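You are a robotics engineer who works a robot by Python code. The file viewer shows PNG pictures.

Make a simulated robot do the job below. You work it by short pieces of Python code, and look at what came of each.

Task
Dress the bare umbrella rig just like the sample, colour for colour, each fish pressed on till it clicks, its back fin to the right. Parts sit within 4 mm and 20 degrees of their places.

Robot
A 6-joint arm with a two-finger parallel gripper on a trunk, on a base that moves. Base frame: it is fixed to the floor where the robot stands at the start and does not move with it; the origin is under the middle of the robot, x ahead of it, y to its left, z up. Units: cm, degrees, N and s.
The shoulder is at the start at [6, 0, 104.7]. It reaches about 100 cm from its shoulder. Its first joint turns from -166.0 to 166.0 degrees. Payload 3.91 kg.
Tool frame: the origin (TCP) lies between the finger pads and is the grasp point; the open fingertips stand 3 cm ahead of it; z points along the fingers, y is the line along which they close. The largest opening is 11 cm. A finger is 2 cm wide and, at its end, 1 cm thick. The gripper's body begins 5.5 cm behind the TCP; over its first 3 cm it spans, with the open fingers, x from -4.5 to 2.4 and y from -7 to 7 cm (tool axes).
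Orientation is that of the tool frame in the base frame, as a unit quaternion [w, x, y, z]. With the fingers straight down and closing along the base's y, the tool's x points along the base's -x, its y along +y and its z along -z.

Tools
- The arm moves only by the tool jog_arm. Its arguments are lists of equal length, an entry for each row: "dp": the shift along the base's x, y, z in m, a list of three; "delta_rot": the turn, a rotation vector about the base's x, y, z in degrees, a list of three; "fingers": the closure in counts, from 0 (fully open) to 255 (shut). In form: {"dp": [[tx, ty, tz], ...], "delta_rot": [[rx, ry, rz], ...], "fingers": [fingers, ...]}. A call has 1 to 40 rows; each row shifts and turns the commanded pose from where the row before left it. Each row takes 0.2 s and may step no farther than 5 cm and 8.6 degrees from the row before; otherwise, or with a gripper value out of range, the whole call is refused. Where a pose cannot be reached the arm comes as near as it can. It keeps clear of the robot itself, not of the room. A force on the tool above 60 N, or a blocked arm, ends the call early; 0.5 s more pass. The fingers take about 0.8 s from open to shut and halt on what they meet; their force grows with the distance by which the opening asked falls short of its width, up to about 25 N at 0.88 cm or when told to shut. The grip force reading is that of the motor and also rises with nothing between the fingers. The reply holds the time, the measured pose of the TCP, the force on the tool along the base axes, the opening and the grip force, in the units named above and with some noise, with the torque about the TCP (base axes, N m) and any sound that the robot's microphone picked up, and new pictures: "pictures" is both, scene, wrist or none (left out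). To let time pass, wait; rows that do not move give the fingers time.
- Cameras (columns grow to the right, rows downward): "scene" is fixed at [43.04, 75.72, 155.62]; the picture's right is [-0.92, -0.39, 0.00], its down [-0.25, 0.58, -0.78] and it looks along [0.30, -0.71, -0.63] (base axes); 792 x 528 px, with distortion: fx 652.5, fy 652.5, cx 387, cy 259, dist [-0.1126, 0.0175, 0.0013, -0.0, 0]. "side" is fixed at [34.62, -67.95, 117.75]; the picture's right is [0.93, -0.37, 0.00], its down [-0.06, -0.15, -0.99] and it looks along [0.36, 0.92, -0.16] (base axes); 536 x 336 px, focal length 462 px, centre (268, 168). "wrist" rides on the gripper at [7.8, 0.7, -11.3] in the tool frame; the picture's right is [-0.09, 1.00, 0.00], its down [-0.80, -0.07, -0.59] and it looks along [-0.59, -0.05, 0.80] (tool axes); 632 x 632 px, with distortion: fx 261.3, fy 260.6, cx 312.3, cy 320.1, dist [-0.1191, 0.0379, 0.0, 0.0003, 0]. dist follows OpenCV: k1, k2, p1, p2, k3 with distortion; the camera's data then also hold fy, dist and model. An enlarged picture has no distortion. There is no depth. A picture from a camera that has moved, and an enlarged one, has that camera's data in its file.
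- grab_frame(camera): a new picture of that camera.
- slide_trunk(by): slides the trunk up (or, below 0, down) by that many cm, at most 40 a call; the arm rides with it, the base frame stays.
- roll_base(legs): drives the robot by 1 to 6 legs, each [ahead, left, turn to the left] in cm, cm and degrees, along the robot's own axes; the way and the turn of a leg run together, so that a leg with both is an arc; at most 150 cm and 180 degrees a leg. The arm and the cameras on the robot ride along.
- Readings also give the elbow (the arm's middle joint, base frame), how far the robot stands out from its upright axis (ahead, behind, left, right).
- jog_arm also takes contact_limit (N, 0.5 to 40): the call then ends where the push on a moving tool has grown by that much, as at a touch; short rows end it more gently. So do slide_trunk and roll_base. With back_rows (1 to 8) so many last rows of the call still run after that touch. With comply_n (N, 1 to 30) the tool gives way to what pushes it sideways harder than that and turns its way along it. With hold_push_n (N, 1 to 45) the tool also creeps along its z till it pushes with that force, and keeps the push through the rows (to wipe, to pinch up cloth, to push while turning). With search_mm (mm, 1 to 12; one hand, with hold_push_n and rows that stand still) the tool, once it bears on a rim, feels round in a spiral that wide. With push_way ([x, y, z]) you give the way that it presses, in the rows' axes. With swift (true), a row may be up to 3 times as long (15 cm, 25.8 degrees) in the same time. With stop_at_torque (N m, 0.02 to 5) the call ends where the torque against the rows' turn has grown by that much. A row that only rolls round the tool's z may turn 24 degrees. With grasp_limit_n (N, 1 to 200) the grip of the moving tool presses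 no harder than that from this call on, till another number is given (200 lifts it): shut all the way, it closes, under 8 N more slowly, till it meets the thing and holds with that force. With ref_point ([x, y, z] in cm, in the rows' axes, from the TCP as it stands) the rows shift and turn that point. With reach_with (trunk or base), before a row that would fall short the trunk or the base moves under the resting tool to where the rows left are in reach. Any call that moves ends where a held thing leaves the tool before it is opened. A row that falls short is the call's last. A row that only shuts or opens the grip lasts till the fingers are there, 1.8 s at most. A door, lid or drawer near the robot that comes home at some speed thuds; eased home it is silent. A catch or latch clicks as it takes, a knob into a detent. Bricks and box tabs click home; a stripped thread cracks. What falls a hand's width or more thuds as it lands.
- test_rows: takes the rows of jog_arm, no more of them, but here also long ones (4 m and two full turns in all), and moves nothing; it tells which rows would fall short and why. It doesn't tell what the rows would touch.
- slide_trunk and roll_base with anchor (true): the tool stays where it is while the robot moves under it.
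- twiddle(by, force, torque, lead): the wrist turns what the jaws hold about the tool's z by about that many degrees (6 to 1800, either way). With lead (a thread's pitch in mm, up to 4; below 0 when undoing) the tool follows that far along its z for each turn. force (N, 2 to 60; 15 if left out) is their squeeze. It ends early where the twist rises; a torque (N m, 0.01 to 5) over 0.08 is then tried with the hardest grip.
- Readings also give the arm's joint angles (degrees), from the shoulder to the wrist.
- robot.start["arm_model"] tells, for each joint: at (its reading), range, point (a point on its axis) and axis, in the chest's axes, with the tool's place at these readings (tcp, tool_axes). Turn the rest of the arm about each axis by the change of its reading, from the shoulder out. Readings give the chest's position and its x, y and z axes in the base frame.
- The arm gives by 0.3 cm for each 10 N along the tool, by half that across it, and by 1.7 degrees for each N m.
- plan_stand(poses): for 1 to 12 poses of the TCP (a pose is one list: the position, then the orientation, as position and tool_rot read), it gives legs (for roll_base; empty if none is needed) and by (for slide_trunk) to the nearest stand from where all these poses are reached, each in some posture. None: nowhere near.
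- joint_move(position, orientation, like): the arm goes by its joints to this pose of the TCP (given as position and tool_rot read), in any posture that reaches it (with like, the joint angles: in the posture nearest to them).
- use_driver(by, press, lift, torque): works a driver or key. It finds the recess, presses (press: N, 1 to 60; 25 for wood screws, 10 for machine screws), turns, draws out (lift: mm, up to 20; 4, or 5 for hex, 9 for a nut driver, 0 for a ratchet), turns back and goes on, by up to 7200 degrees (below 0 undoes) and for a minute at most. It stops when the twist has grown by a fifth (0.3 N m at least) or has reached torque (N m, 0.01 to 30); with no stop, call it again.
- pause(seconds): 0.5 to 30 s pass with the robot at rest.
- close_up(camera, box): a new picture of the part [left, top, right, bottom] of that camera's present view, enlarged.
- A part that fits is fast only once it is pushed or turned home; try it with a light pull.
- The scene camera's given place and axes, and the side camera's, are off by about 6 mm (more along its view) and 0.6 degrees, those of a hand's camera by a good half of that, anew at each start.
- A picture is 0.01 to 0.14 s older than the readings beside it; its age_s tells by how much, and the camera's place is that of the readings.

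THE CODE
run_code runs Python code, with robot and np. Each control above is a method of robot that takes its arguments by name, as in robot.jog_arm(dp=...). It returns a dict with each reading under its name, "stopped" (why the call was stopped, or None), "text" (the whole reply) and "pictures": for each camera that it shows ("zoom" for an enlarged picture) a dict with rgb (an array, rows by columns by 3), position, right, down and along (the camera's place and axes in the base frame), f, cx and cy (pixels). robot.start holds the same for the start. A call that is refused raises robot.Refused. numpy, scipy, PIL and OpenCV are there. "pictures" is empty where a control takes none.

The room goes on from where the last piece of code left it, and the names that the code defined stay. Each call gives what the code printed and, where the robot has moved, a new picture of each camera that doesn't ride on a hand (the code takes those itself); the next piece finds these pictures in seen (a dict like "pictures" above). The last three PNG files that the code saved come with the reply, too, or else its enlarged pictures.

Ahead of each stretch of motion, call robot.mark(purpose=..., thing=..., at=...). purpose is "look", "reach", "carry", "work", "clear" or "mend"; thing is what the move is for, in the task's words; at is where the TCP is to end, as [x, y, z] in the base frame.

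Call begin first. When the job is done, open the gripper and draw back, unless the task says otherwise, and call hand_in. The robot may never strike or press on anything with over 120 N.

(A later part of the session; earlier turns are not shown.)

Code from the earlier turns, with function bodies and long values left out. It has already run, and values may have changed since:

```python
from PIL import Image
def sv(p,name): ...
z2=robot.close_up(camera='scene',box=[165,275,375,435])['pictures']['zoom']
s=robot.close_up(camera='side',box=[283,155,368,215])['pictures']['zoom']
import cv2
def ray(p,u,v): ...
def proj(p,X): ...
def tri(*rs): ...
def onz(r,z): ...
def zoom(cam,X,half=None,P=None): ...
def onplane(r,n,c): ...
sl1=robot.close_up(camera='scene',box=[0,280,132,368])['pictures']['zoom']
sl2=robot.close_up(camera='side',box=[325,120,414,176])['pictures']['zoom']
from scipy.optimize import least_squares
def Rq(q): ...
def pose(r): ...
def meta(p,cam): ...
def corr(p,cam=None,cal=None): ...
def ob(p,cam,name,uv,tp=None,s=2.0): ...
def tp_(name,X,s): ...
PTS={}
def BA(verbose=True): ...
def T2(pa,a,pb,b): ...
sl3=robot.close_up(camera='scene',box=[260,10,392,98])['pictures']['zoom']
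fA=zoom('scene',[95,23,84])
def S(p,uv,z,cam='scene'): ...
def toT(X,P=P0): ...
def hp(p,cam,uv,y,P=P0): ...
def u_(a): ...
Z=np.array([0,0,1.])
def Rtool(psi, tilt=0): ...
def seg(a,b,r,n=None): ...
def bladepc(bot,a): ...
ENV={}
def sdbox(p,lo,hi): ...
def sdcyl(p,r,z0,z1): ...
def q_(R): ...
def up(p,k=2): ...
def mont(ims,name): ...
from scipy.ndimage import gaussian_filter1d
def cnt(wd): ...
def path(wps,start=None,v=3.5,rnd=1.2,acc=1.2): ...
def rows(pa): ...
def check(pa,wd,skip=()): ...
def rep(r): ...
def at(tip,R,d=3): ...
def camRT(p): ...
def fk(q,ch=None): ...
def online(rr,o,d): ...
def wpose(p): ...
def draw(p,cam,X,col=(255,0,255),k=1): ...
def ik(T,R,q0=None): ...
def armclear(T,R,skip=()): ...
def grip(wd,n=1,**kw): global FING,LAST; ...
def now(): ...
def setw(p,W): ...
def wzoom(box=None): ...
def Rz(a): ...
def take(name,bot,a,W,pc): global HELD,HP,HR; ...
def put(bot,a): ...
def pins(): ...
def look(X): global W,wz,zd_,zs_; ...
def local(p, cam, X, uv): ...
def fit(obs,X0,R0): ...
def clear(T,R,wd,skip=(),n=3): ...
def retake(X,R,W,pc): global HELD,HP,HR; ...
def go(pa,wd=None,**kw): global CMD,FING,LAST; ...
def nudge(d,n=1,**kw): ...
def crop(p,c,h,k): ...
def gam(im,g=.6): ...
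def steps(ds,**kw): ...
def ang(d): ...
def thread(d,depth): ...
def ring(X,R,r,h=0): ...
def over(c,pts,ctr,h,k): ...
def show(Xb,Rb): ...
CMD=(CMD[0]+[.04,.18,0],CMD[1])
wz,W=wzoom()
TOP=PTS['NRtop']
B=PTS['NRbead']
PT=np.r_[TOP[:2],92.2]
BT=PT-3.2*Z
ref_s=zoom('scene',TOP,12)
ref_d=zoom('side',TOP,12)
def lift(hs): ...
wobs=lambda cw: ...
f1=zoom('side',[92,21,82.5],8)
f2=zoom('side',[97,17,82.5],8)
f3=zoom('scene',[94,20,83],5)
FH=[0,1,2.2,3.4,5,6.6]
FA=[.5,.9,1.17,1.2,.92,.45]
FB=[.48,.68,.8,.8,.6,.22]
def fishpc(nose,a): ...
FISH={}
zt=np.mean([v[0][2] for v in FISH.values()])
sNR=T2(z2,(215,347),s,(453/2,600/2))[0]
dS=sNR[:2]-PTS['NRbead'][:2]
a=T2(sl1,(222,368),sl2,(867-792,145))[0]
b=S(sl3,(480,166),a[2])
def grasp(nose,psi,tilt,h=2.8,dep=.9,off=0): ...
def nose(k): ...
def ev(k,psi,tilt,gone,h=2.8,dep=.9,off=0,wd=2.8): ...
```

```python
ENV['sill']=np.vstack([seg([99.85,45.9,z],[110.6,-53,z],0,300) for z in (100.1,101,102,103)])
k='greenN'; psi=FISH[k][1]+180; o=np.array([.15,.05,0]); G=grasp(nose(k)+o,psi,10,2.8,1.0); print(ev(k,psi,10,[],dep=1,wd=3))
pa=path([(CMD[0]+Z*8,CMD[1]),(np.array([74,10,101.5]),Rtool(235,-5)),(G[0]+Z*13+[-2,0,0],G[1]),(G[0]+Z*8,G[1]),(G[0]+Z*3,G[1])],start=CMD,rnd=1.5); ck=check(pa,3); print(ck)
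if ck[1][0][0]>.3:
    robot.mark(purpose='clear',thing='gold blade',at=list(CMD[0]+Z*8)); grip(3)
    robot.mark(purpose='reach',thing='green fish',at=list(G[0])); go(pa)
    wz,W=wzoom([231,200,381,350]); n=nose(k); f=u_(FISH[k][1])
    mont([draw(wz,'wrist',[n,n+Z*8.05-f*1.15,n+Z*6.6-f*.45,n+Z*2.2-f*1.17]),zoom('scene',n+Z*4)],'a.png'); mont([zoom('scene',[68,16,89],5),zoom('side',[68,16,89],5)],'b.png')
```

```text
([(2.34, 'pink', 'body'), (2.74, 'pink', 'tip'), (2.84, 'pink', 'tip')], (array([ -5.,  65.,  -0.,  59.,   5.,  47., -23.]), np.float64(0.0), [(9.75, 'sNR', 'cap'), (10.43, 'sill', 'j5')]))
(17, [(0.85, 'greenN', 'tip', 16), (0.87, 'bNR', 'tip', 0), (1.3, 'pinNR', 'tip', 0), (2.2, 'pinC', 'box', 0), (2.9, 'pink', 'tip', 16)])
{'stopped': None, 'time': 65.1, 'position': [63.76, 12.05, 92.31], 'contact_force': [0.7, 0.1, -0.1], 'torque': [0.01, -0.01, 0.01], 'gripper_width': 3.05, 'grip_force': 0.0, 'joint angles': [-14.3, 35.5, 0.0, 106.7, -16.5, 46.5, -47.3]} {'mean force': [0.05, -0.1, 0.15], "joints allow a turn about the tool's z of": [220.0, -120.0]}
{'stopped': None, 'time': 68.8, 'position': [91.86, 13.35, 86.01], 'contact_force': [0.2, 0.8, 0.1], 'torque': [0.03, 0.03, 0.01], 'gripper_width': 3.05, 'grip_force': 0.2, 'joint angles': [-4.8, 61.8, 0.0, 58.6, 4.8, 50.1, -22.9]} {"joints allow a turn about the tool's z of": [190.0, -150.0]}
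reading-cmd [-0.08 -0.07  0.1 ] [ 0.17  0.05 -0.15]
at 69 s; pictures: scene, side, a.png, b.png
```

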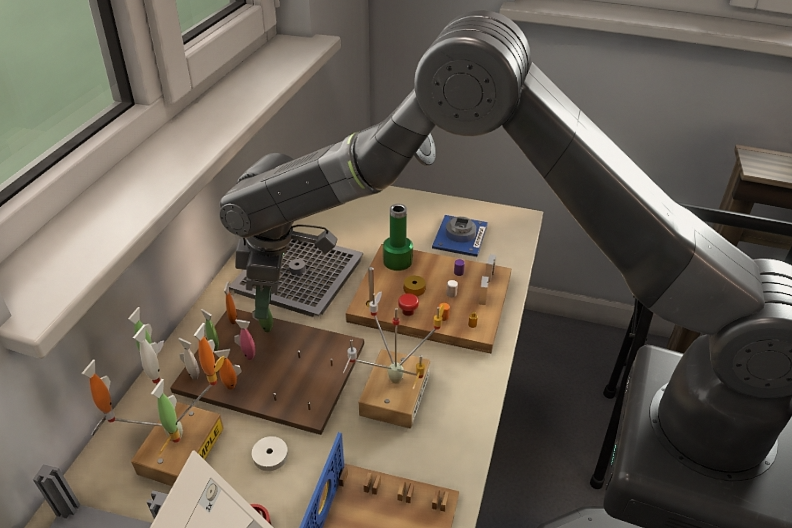

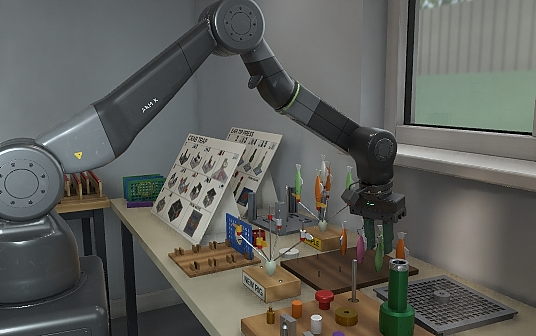

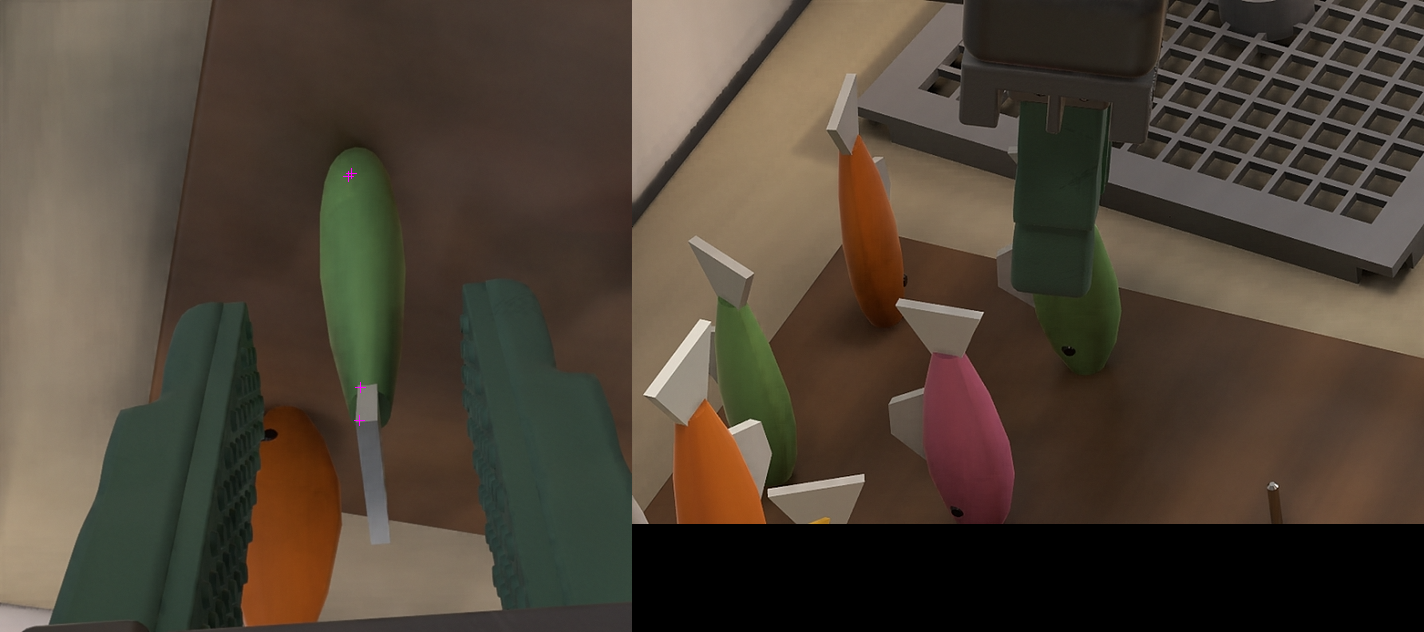

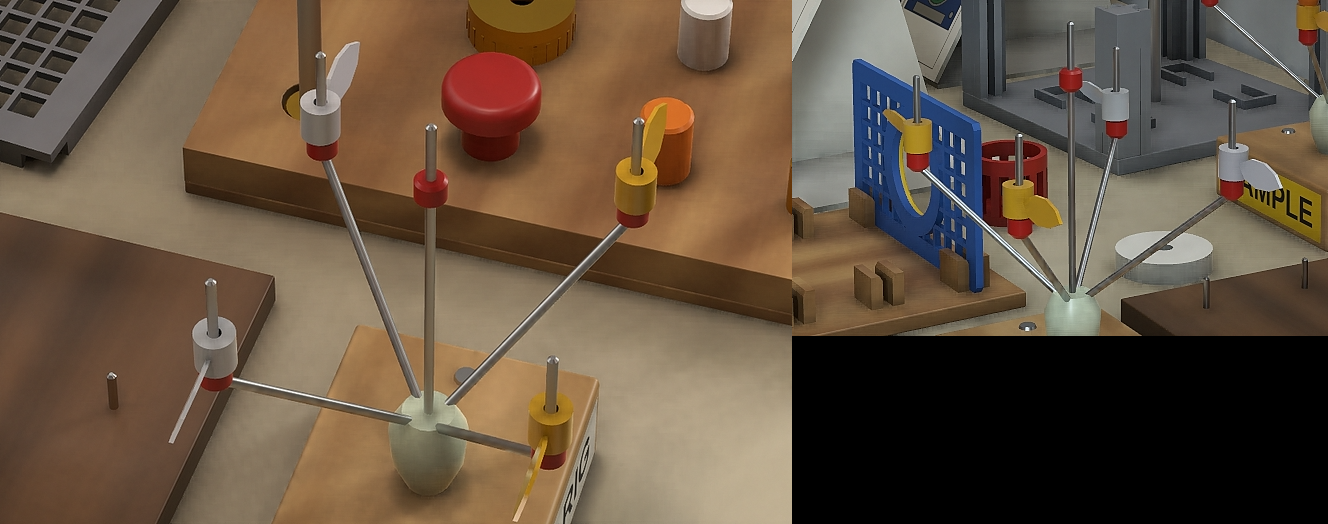

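```python
def fishloc(a,b):
    wc_=setw(wz,CMD); A=S(wc_,a,86.2,'wrist'); B_=S(wc_,b,86.2,'wrist'); c=(A+B_)/2; print('tail',c,ang(B_-A),np.linalg.norm(B_-A)); return np.r_[c[:2],78.19]
c=fishloc((367,421),(379,543)); print(nose(k)+o)
G=grasp(c,psi,10,2.8,1.0)
go(path([(G[0]+Z*1.5,G[1]),G],start=CMD,v=1,acc=.5,rnd=.1)+[G])
wz,W=wzoom([231,200,381,350]); wpre=wz; c2=c
mont([draw(setw(wz,CMD),'wrist',[CMD[0]+CMD[1]@np.array([0,0,2.]),c+Z*8.01+f*1.15,c+Z*8.01-f*1.15])],'a.png')
```

```text
tail [92.09 13.63 86.2 ] 25.04858525111498 2.2609201092464826
[92.24 13.54 78.19]
{'stopped': None, 'time': 70.6, 'position': [91.55, 13.36, 83.07], 'contact_force': [0.4, 0.2, -0.8], 'torque': [-0.01, 0.04, 0.04], 'gripper_width': 3.05, 'grip_force': 0.1, 'joint angles': [-4.9, 64.4, 0.0, 59.0, 5.0, 47.1, -23.1]} {"joints allow a turn about the tool's z of": [190.0, -150.0]}
reading-cmd [-0.21 -0.17  0.05] [ 0.22  0.04 -0.13]
at 71 s; pictures: scene, side, a.png
```

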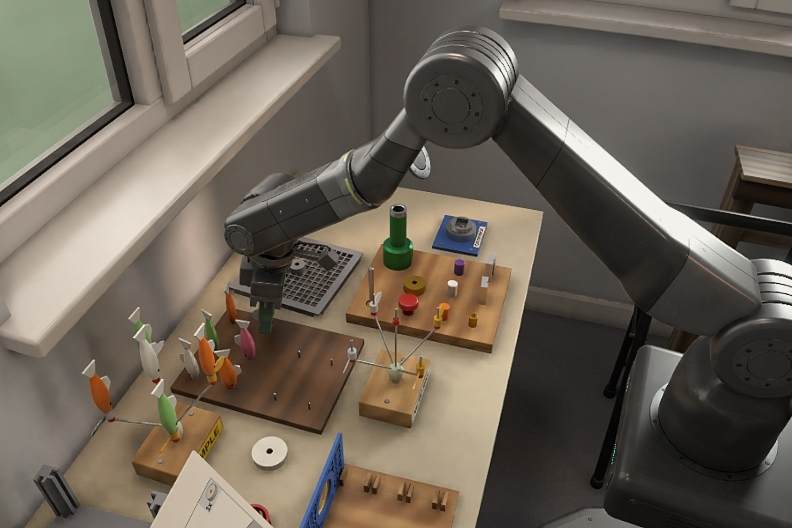

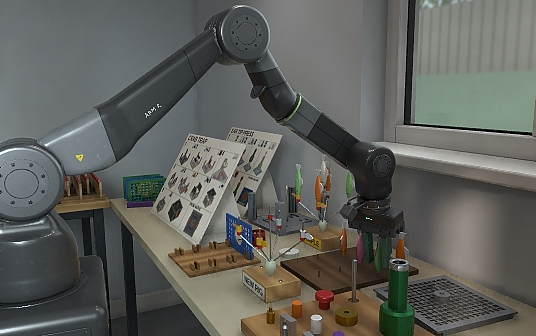

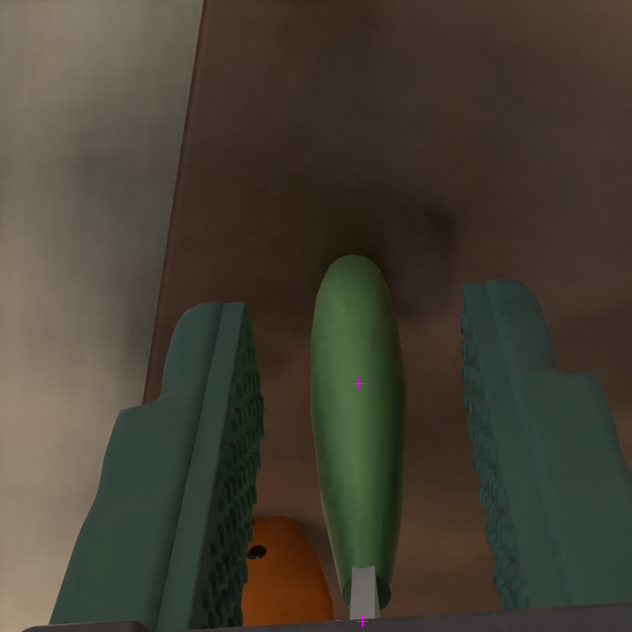

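```python
grip(0,grasp_limit_n=200)
wz,W=wzoom([231,200,381,350]); wgr=wz
mont([wz,zoom('scene',n+Z*4,8)],'a.png'); up(zoom('side',n+Z*4,7)).save('b.png')
```

```text
{'stopped': None, 'time': 71.4, 'position': [91.55, 13.33, 83.09], 'contact_force': [-0.4, 0.0, 0.1], 'torque': [-0.02, 0.0, -0.03], 'gripper_width': 1.31, 'grip_force': 25.2, 'joint angles': [-4.9, 64.4, 0.0, 59.0, 5.0, 47.2, -23.1]} {'mean force': [-0.06, 0.11, 0.11], "joints allow a turn about the tool's z of": [190.0, -150.0]}
at 71 s; pictures: scene, side, a.png, b.png
```

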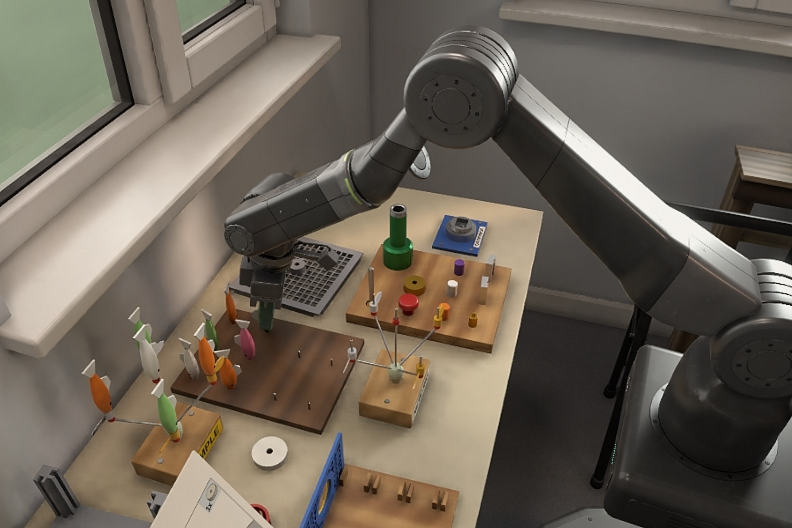

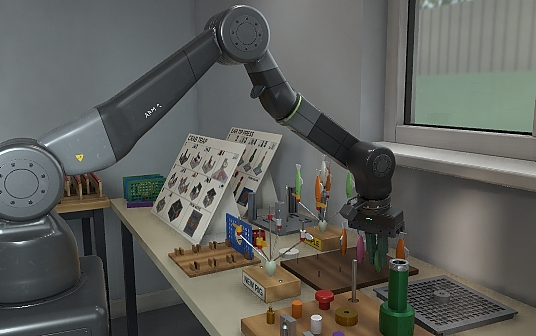

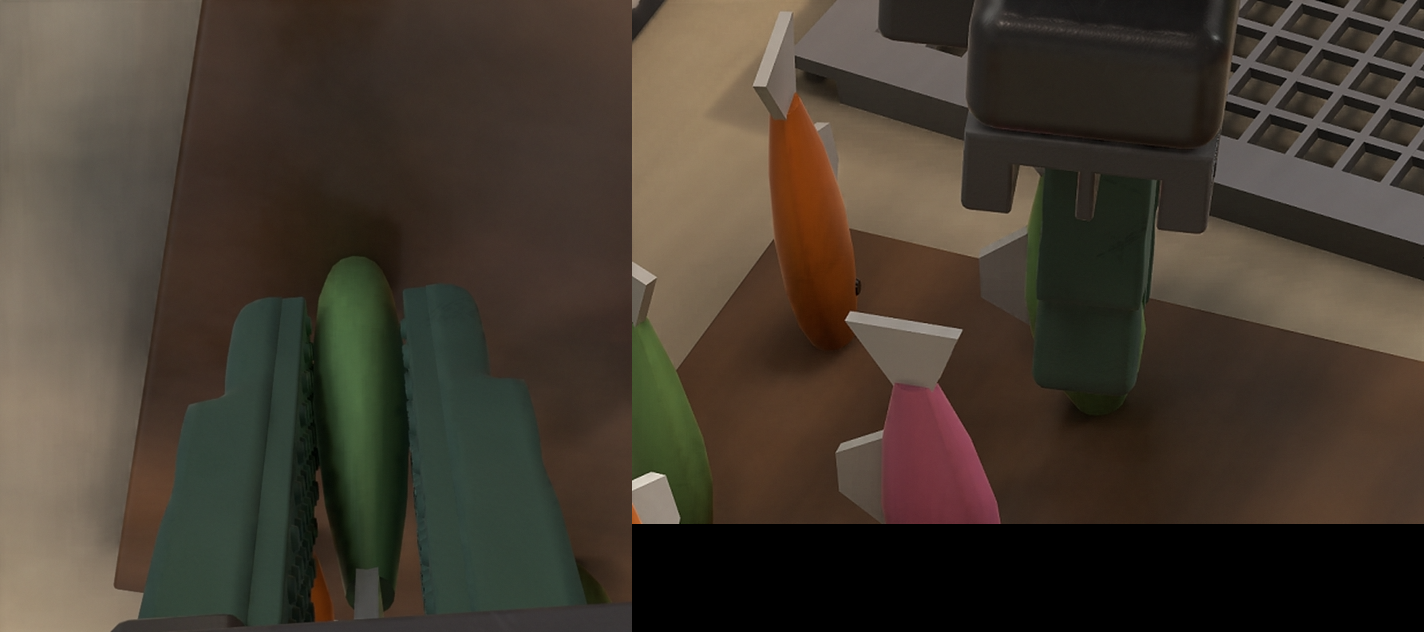

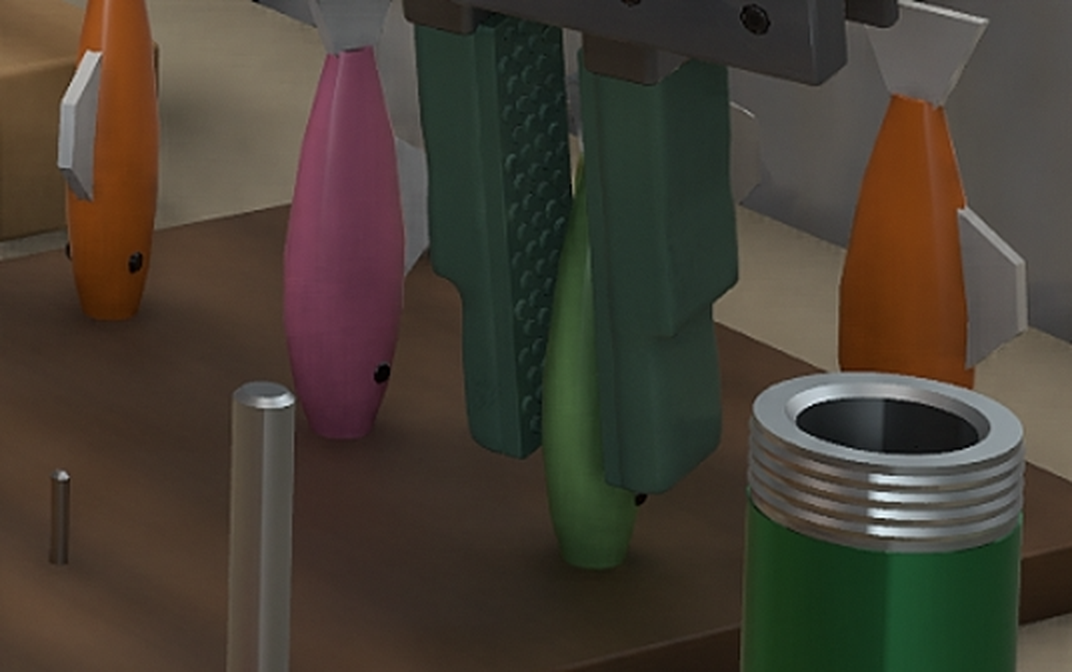

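```python
take(k,c,FISH[k][1],CMD,fishpc); ENV['tp_'+k]=seg(nose(k),nose(k)+Z*1.8,.15)
def aim(pin):
    global TOP,B,PT,BT,ref_s,ref_d
    TOP=PTS[pin+'top']; B=PTS[pin+'bead']; PT=np.r_[TOP[:2],95.0 if pin=='C' else 92.2]; BT=PT-2.0*Z
    ref_s=zoom('scene',TOP,12); ref_d=zoom('side',TOP,12)
aim('FR')
e=put(PT+Z*.6+[0,.05,0],-83.8)
p0=lift([0,.25,.75,1.5])
pa=p0[:-1]+path([(CMD[0]+Z*4,CMD[1]),(CMD[0]+[-1,0,11],Rz(-10)@CMD[1]),(e[0]+[5,0,3],Rz(15)@e[1]),(e[0]+[0,0,2.5],e[1]),e],start=p0[-1],rnd=1.2); ck=check(pa,1.4); print(ck, clear(e[0]-Z*2.6,e[1],3))
robot.mark(purpose='carry',thing='green fish',at=list(e[0]-Z*2.6))
def lookf():
    global zs2,zd2
    look(TOP); zs2=zoom('scene',TOP+Z*3.5,7); zd2=zoom('side',TOP+Z*3.5,6); mont([zs2,zd2],'c.png')
if min(x[0] for x in ck[1] if x[1] not in('tp_'+k,'pinFR'))>.5:
    go(pa+[pa[-1]]); lookf()
```

```text
in hand [0.49 0.   4.76]
(22, [(0.17, 'tp_greenN', 'held', 0), (0.42, 'tp_greenN', 'tip', 0), (0.63, 'pinFR', 'held', 21), (2.37, 'pinFR', 'tip', 21), (2.37, 'pink', 'body', 0)]) [(1.34, 'pinFR', 'tip'), (2.17, 'bFR', 'tip'), (3.55, 'pinC', 'fing')]
{'stopped': None, 'time': 76.2, 'position': [72.85, 12.68, 97.43], 'contact_force': [-0.6, 0.3, 0.1], 'torque': [0.02, 0.01, -0.02], 'gripper_width': 1.31, 'grip_force': 25.5, 'joint angles': [-11.6, 36.1, 0.0, 91.2, -12.6, 54.2, 103.0]} {"joints allow a turn about the tool's z of": [70.0, -270.0]}
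reading-cmd [-0.24 -0.05 -0.13] [-0.14 -0.17 -0.04]
held bottom [72.83 12.37 92.67] target [73.06 12.38 92.13]
at 76 s; pictures: scene, side, a.png, b.png, c.png
```

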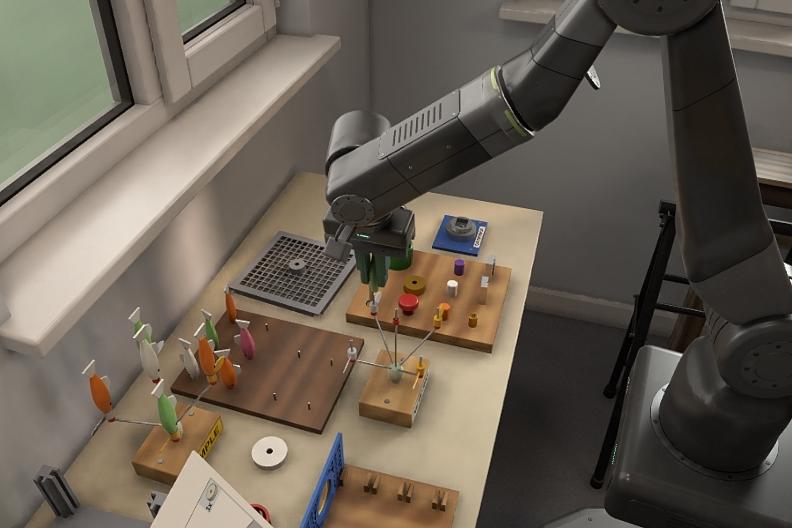

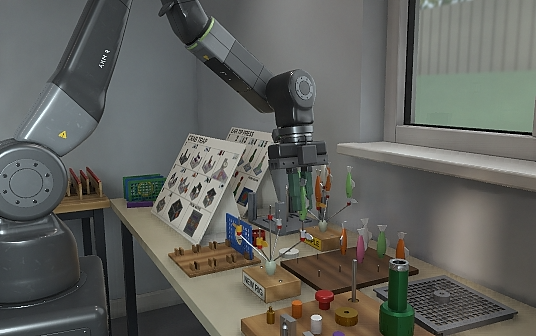

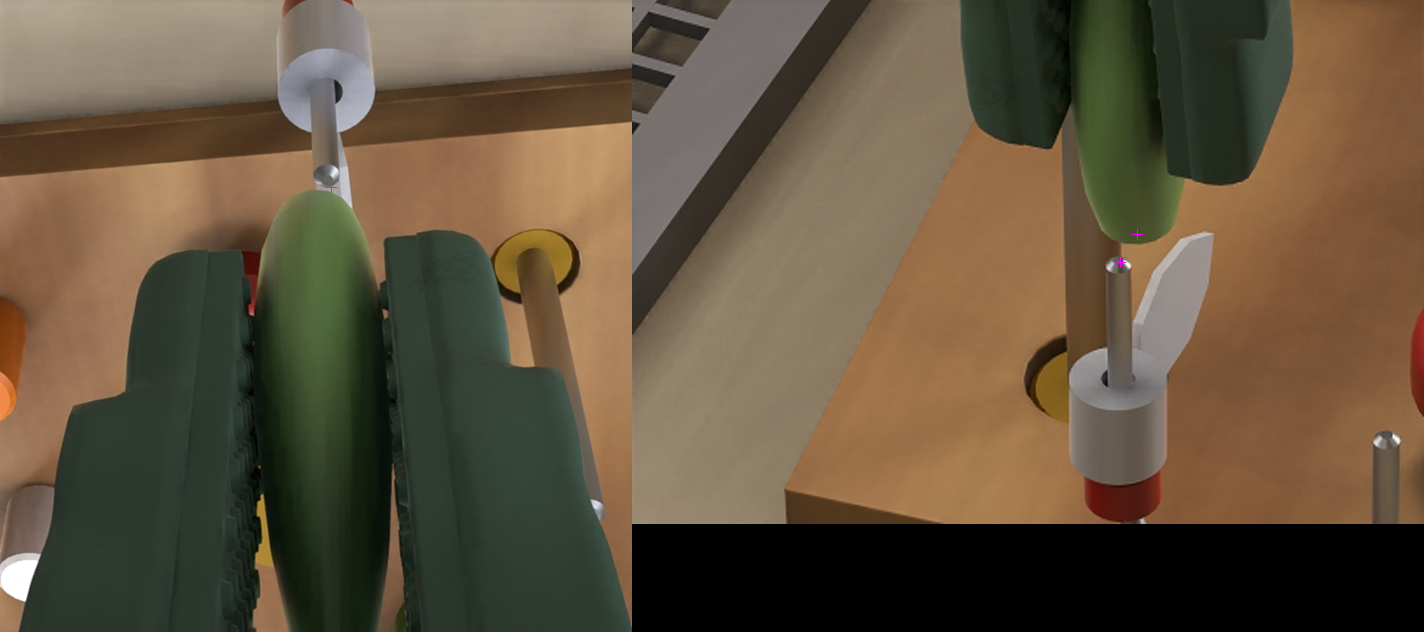

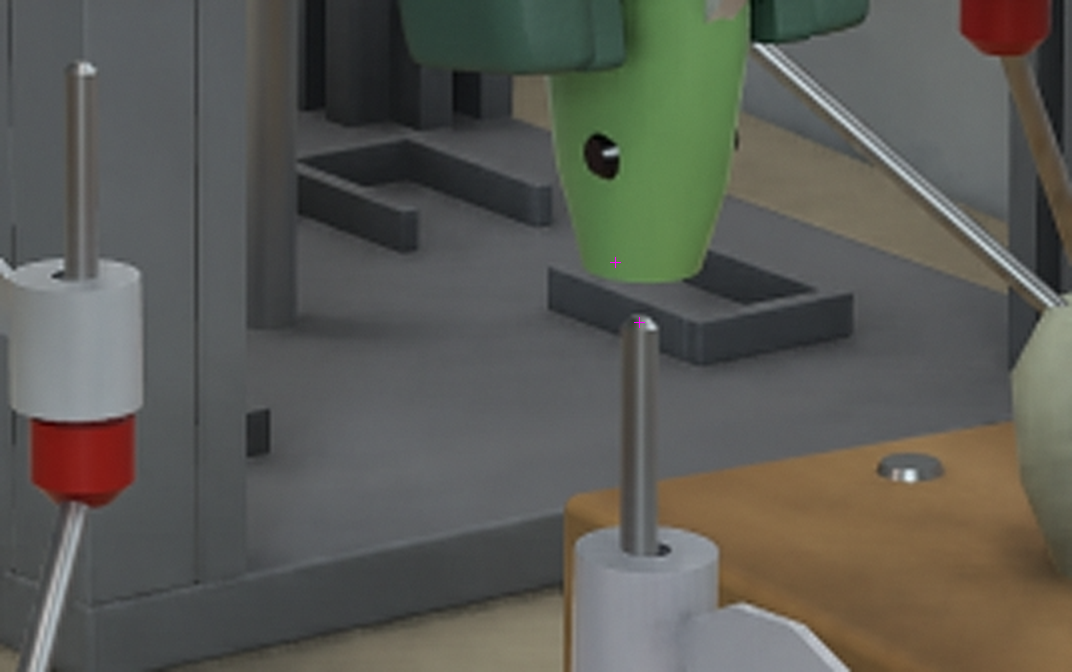

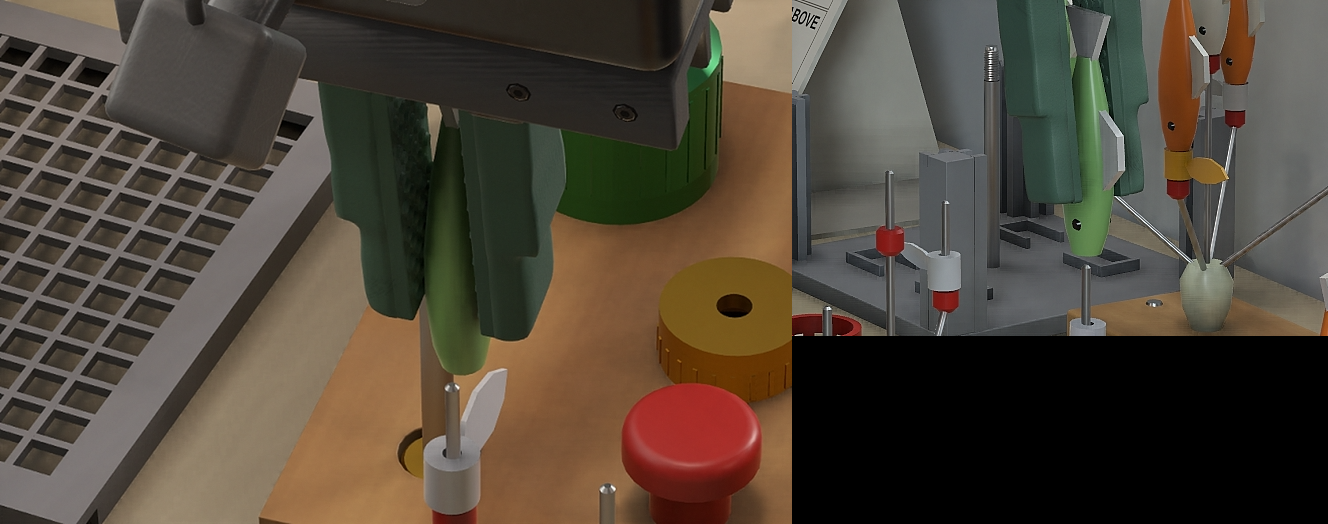

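```python
from scipy.spatial import ConvexHull
from scipy.ndimage import map_coordinates, gaussian_filter
def projN(c,X):
    d=X-c['position']; z=d@c['along']; return np.c_[c['cx']+c['f']*(d@c['right'])/z,c['cy']+c.get('fy',c['f'])*(d@c['down'])/z]
SH=np.array([.5,.5,.9,.63,1.15,.68]); HS=[0,1.0,2.2]
tt=np.linspace(0,2*np.pi,32,endpoint=False)
def nosepts(sh): return np.vstack([np.c_[sh[2*i]*np.cos(tt),sh[2*i+1]*np.sin(tt),np.full(32,h)] for i,h in enumerate(HS)])
def hull(c,X,R,sh):
    M=nosepts(sh); P=projN(c,M@R.T+X); return ConvexHull(P),P,M
def edges(c,X,R,sh,hmax,rng):
    H,P,M=hull(c,X,R,sh); v=H.vertices; im=gaussian_filter(c['rgb'].astype(float),(1,1,0)); out=[]
    for a,b in zip(v,np.roll(v,-1)):
        L=np.linalg.norm(P[b]-P[a]); nrm=np.array([P[b,1]-P[a,1],P[a,0]-P[b,0]])/L
        for t in np.arange(0,1,4/max(L,4)):
            if M[a,2]*(1-t)+M[b,2]*t>hmax: continue
            s=np.arange(-rng,rng+.1,.25); Q=P[a]*(1-t)+P[b]*t+s[:,None]*nrm
            col=np.array([map_coordinates(im[...,j],[Q[:,1]-.5,Q[:,0]-.5],order=1) for j in range(3)]).T
            g=gaussian_filter1d(np.linalg.norm(np.gradient(col,axis=0),axis=1),3); i=g.argmax()
            if 1<i<len(s)-2 and g[i]>.6: out.append(Q[i])
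    return np.array(out)
def fitnose(cams,X,R,shape=False,hm=(1.2,1.3,1.6),rngs=(7,4)):
    global SH
    x=np.r_[X,SH]
    for rng in rngs:
        E=[edges(c,x[:3],R,x[3:],h,rng) for c,h in zip(cams,hm)]
        def f(y):
            r=[]
            for c,e in zip(cams,E):
                eq=hull(c,y[:3],R,y[3:])[0].equations; r.append((e@eq[:,:2].T+eq[:,2]).max(1))
            return np.concatenate(r+[(y[3:]-SH)*(10 if shape else 3000)])
        s=least_squares(f,x,loss='soft_l1',f_scale=.7,diff_step=1e-5); x=s.x
    if shape: SH=x[3:]
    print('nose-pin',(x[:3]-PT).round(3).tolist(),'shape',x[3:],'med',np.median(np.abs(s.fun)),[len(e) for e in E])
    ims=[]
    for c,e in zip(cams,E):
        u,v=np.round(proj(c,PT+Z*.5)).astype(int); h=80; im=np.array(crop(c,(u,v),h,3)); H,P,M=hull(c,x[:3],R,x[3:])
        cv2.polylines(im,[np.round((P[H.vertices]-[u-h,v-h])*3).astype(np.int32)],True,(255,0,255),1)
        for q in (e-[u-h,v-h])*3: cv2.circle(im,tuple(np.round(q).astype(int).tolist()),1,(0,255,255),-1)
        for q in (projN(c,np.array(ring(PT,np.eye(3),.15,-.08)+ring(PT,np.eye(3),.15,-1)))-[u-h,v-h])*3: cv2.circle(im,tuple(np.round(q).astype(int).tolist()),1,(255,0,0),-1)
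        ims.append(Image.fromarray(im))
    mont(ims,'a.png'); return x[:3]
cs=local(zs_,'scene',PT,(486,260.5)); cd=local(zd_,'side',PT,(639.5/2,315/2)); cw=local(wz,'wrist',PT,(326.5,179))
X0,er=tri(ray(cs,1136-632,216),ray(cd,641/2,270/2),ray(cw,317,224)); print(X0-PT,er)
Xn=fitnose([cs,cd,cw],X0,Rz(-83.8),True)
```

```text
[-0.12 -0.29  0.49] [0.02 0.02 0.01]
nose-pin [-0.132, -0.298, 0.502] shape [0.48 0.47 1.03 0.62 1.16 0.75] med 0.5375111658173211 [63, 57, 70]
at 76 s; pictures: a.png
```

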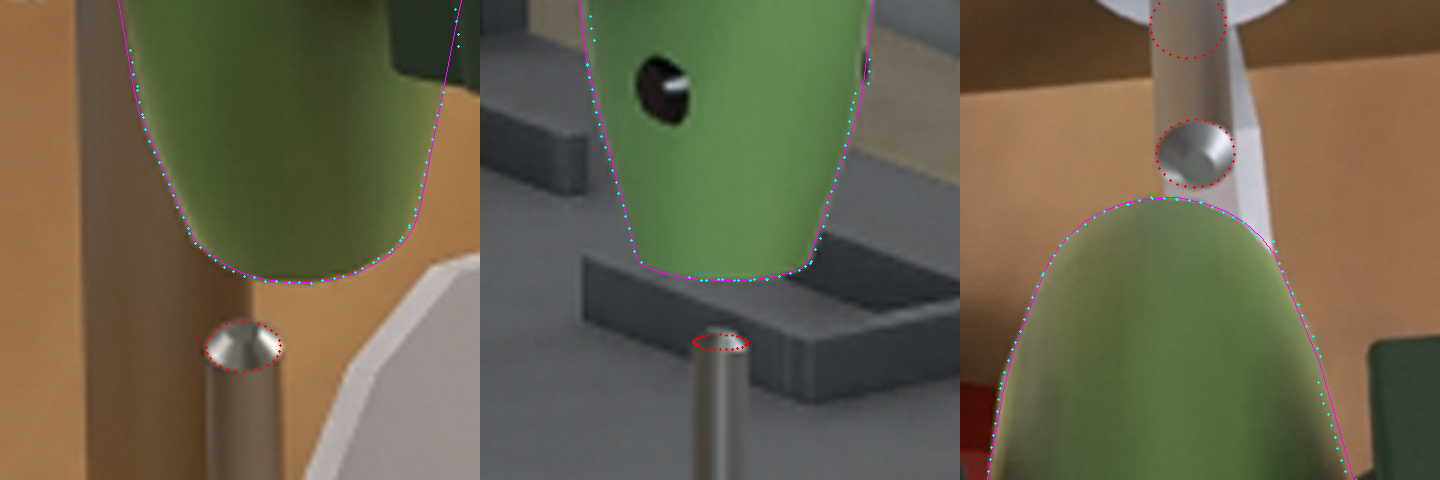

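```python
def nrm(p,uv): return np.array([(uv[0]-p['cx'])/p['f'],(uv[1]-p['cy'])/p['f']])*18
print(nrm(wgr,(358,256)),nrm(wz,(316,190)))
def nose2(dz=.15):
    d=PT+Z*dz-Xn; steps([[d[0],d[1],d[2]*.4],[0,0,d[2]*.6]]); look(TOP)
nose2()
cs=local(zs_,'scene',PT,(486,260.5)); cd=local(zd_,'side',PT,(639.5/2,315/2))
Xn=fitnose([cs,cd],PT+Z*.15,Rz(-83.8),rngs=(12,7,4)); sv(wz,'b.png')
```

```text
[ 0.25 -4.27] [ 0.23 -4.27]
{'stopped': None, 'time': 77.1, 'position': [73.16, 12.99, 97.19], 'contact_force': [-0.6, 0.1, -0.4], 'torque': [-0.01, 0.0, 0.0], 'gripper_width': 1.31, 'grip_force': 24.6, 'joint angles': [-11.9, 36.5, 0.0, 91.0, -12.6, 54.0, 103.3]} {"joints allow a turn about the tool's z of": [70.0, -270.0]}
reading-cmd [-0.06 -0.09  0.01] [-0.16 -0.13  0.06]
held bottom [73.15 12.63 92.45] target [73.06 12.38 92.13]
nose-pin [0.05, 0.02, 0.277] shape [0.48 0.47 1.03 0.62 1.16 0.75] med 0.5501288430234865 [57, 61]
at 77 s; pictures: scene, side, a.png, b.png
```

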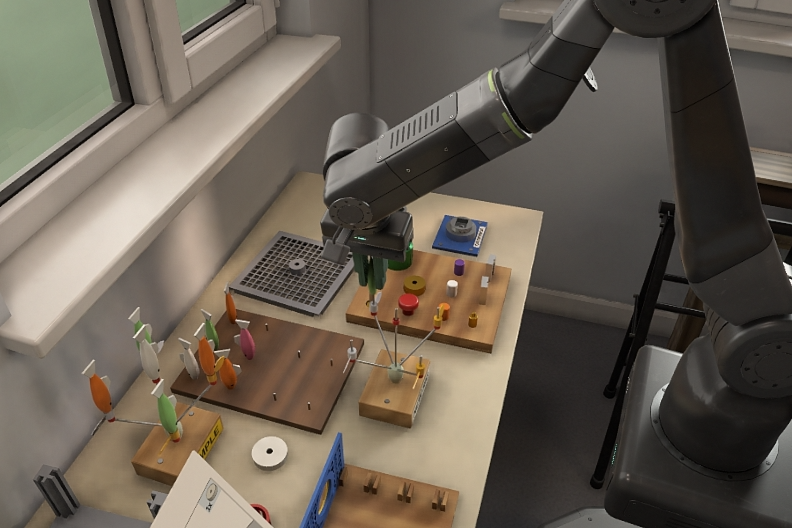

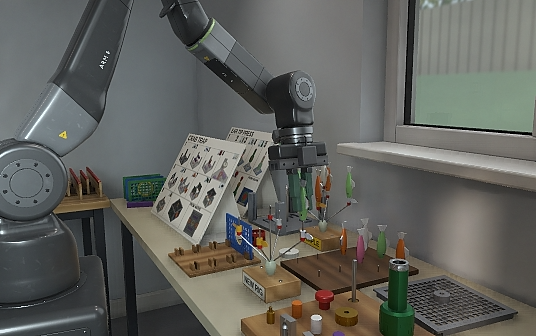

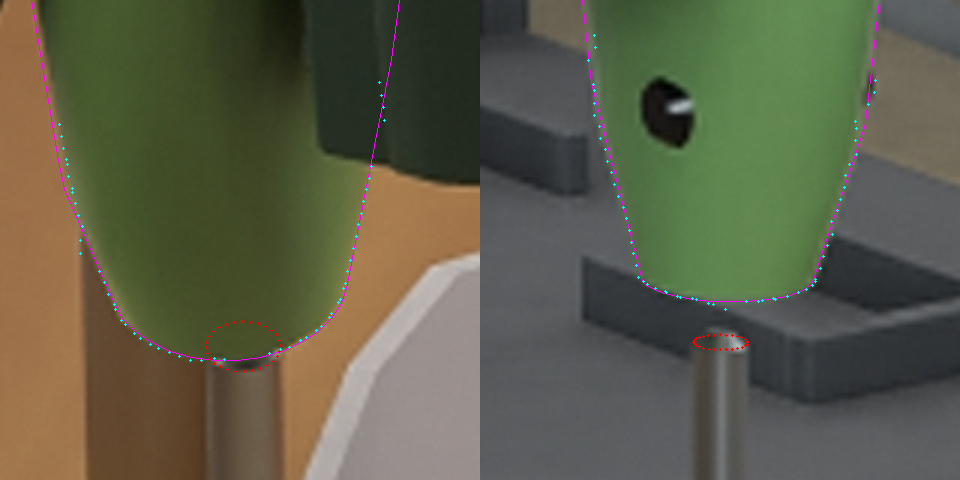

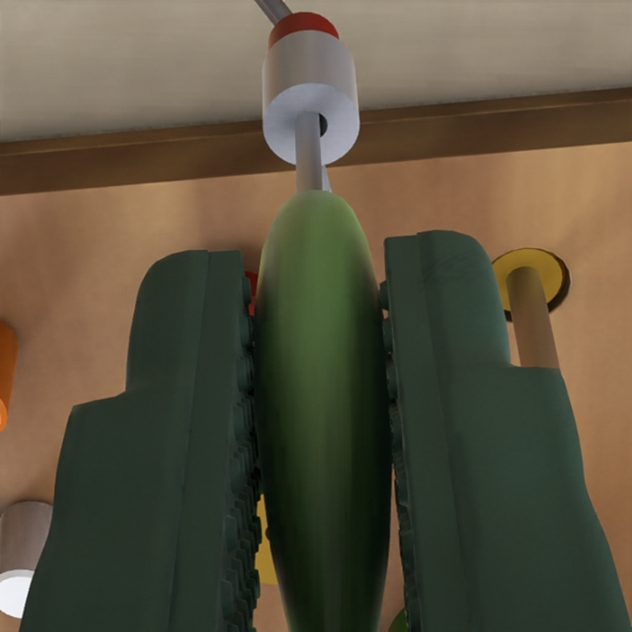

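```python
z0=now()[0][0][2]; h0=Xn[2]-PT[2]; C0=CMD
steps([[-.04,-.015,-.1],[0,0,-.1],[0,0,-.12],[0,0,-.18],[0,0,-.28]]+[[0,0,-.3]]*5,contact_limit=5)
def depth():
    global cs2,cd2
    h=h0+now()[0][0][2]-z0; print('nose rel tip by readings',h)
    a=zoom('scene',PT-Z*1.2,12); b=zoom('side',PT-Z*1.2,12); cs2=corr(a,'scene'); cs2['position']=cs['position']; cd2=corr(b,'side'); cd2['position']=cd['position']
    mont([a,up(b)],'b.png'); return h
h=depth()
```

```text
{'stopped': None, 'time': 79.6, 'position': [72.89, 12.88, 94.98], 'contact_force': [-2.2, 0.9, 0.3], 'torque': [-0.01, -0.05, 0.0], 'gripper_width': 1.31, 'grip_force': 24.8, 'joint angles': [-11.9, 38.6, 0.0, 92.1, -13.0, 50.9, 104.1]} {"joints allow a turn about the tool's z of": [60.0, -270.0], 'heard': 'snap'}
reading-cmd [-0.21 -0.13  0.1 ] [-0.06 -0.15  0.07]
nose rel tip by readings -1.9077735990972826
at 80 s; pictures: scene, side, b.png
```

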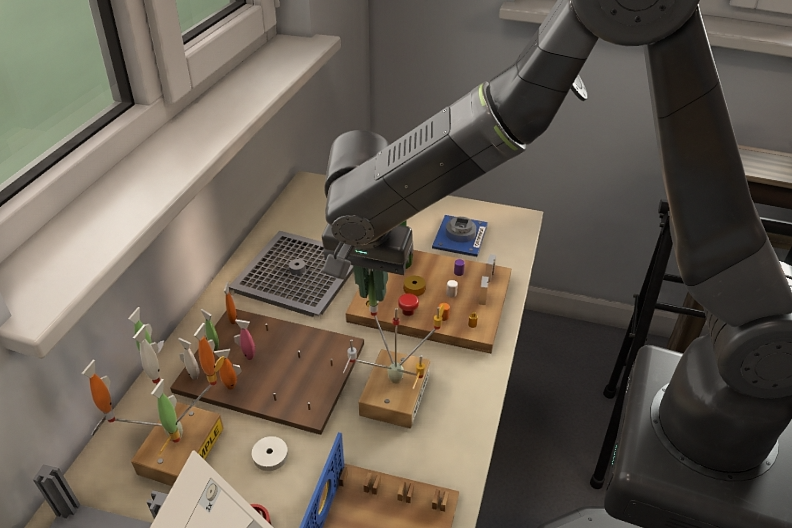

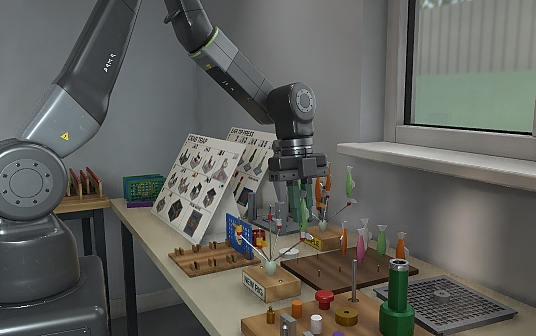

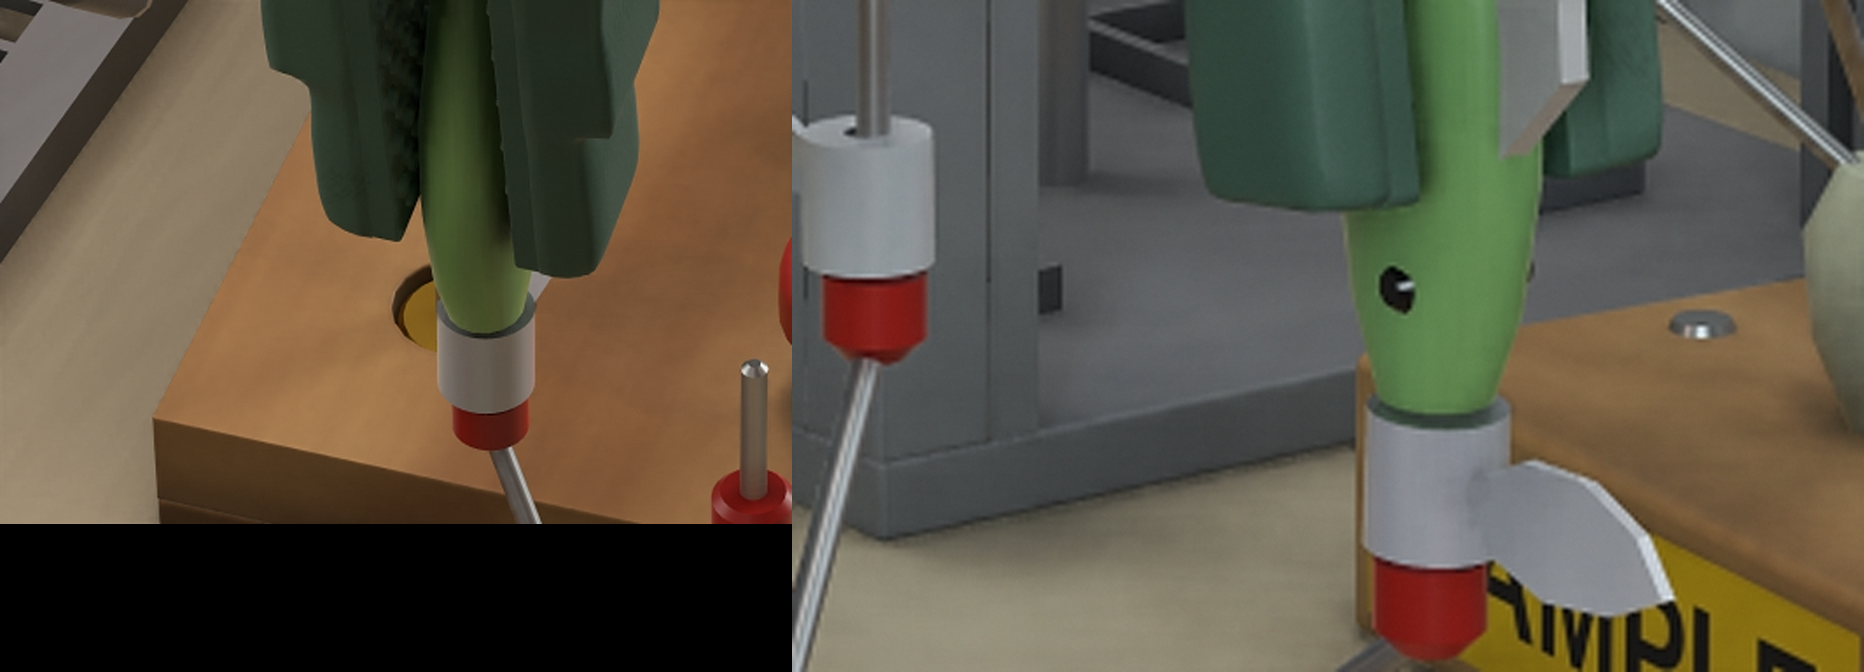

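```python
robot.mark(purpose='work',thing='green fish',at=list(CMD[0]-Z*.1))
steps([[-.03,.01,-.12],[0,0,0],[0,0,0]]); depth(); i1=Image.open('b.png').crop((1192,0,1792,672))
steps([[0,0,.1],[0,0,.1],[0,0,0],[0,0,0]]); depth(); i2=Image.open('b.png').crop((1192,0,1792,672)); mont([i1,i2],'b.png')
```

```text
{'stopped': None, 'time': 80.3, 'position': [72.87, 12.89, 94.95], 'contact_force': [-1.6, -0.4, 1.9], 'torque': [0.02, -0.01, -0.03], 'gripper_width': 1.31, 'grip_force': 25.2, 'joint angles': [-11.9, 38.6, 0.0, 92.1, -13.1, 50.8, 104.1]} {'mean force': [-1.11, -0.33, 1.87], "joints allow a turn about the tool's z of": [60.0, -270.0]}
reading-cmd [-0.21 -0.13  0.19] [-0.15 -0.17  0.07]
nose rel tip by readings -1.935464203013538
{'stopped': None, 'time': 81.2, 'position': [72.87, 12.89, 94.95], 'contact_force': [-0.6, 0.0, 0.1], 'torque': [0.0, -0.01, -0.01], 'gripper_width': 1.31, 'grip_force': 24.8, 'joint angles': [-11.9, 38.6, 0.0, 92.2, -13.1, 50.8, 104.1]} {'mean force': [-0.93, 0.84, -1.26], "joints allow a turn about the tool's z of": [60.0, -270.0]}
reading-cmd [-0.21 -0.13 -0.01] [-0.06 -0.16  0.07]
nose rel tip by readings -1.9368672504196809
at 81 s; pictures: scene, side, b.png
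```

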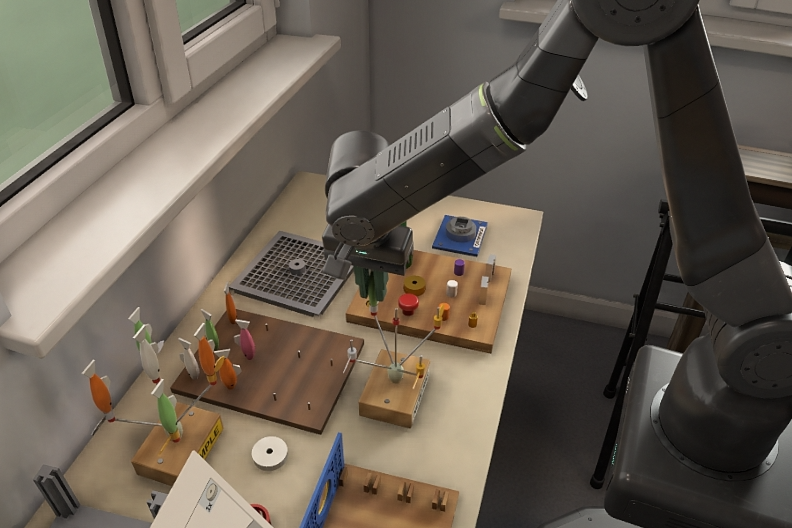

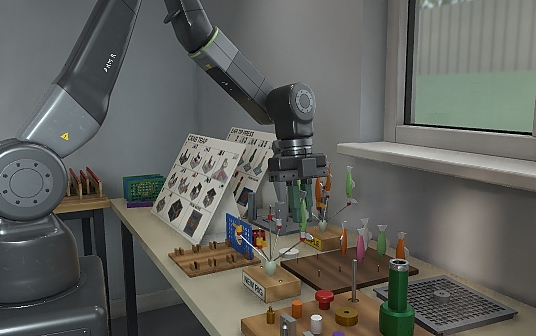

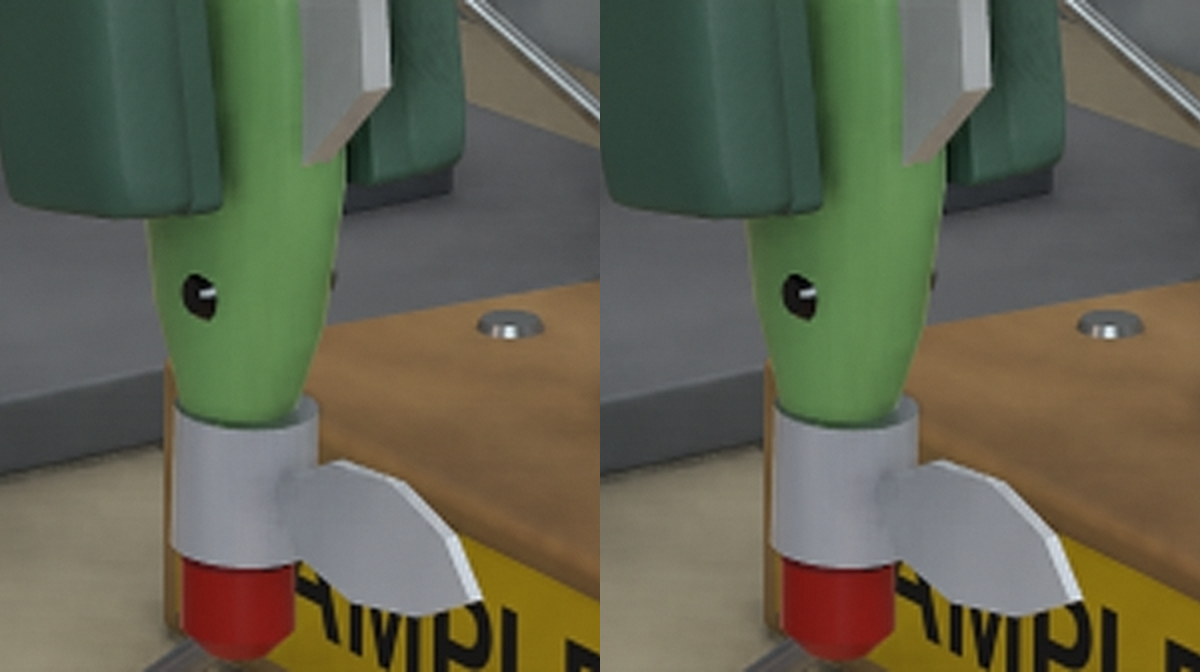

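```python
ENV['fFR']=fishpc(np.r_[TOP[:2],90.22],-83.8); HELD=None
for k,tilts in [('orF',[10,15,20,24]),('greenF',[8,12,16])]:
    for tilt in tilts: print(k,tilt,*ev(k,FISH[k][1]+180,tilt,[],dep=1,wd=2.6))
print(robot.test_rows(fingers=[195],**rows([CMD,grasp(nose('orF'),111,18,2.8,1)]))['text'])
```

```text
orF 10 [(1.98, 'sill', 'collar'), (2.03, 'sill', 'collar'), (2.08, 'sill', 'collar')] (array([ -9.,  76.,  -0.,  36., -11.,  66.,  82.]), np.float64(0.0), [(1.36, 'sill', 'j5'), (5.1, 'sFR', 'cap')])
orF 15 [(1.68, 'greenF', 'body'), (2.36, 'sill', 'collar'), (2.44, 'sill', 'collar')] (array([-10.,  75.,   0.,  39., -16.,  64.,  86.]), np.float64(0.0), [(1.62, 'sill', 'j5'), (3.17, 'sFR', 'cap')])
orF 20 [(1.01, 'greenF', 'body'), (2.06, 'greenF', 'body'), (2.71, 'sFR', 'cam')] (array([-12.,  75.,  -0.,  41., -22.,  62.,  91.]), np.float64(0.0), [(1.87, 'sill', 'j5'), (2.01, 'sFR', 'cap')])
orF 24 [(0.48, 'greenF', 'body'), (1.61, 'greenF', 'body'), (2.03, 'orN', 'cam')] (array([-13.,  75.,  -0.,  43., -27.,  61.,  95.]), np.float64(0.0), [(1.67, 'sNR', 'cap'), (2.11, 'sill', 'j5')])
greenF 8 [(1.6, 'white', 'body'), (2.19, 'pink', 'body'), (2.25, 'orF', 'fing')] (array([-12.,  73.,   0.,  42.,  -4.,  58.,  27.]), np.float64(0.0), [(2.8, 'sNR', 'fore'), (2.95, 'sFR', 'cap')])
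greenF 12 [(1.45, 'white', 'body'), (1.69, 'pink', 'body'), (2.32, 'orF', 'fing')] (array([-13.,  71.,  -0.,  46.,  -7.,  52.,  29.]), np.float64(0.0), [(1.73, 'sNR', 'fore'), (3.86, 'sFR', 'cap')])
greenF 16 [(1.2, 'pink', 'body'), (1.33, 'white', 'body'), (2.32, 'pink', 'body')] (array([-13.,  70.,   0.,  51., -10.,  45.,  32.]), np.float64(0.0), [(1.06, 'sNR', 'cap'), (4.46, 'sC', 'cap')])
every row is in reach
at 81 s; pictures: scene, side
```

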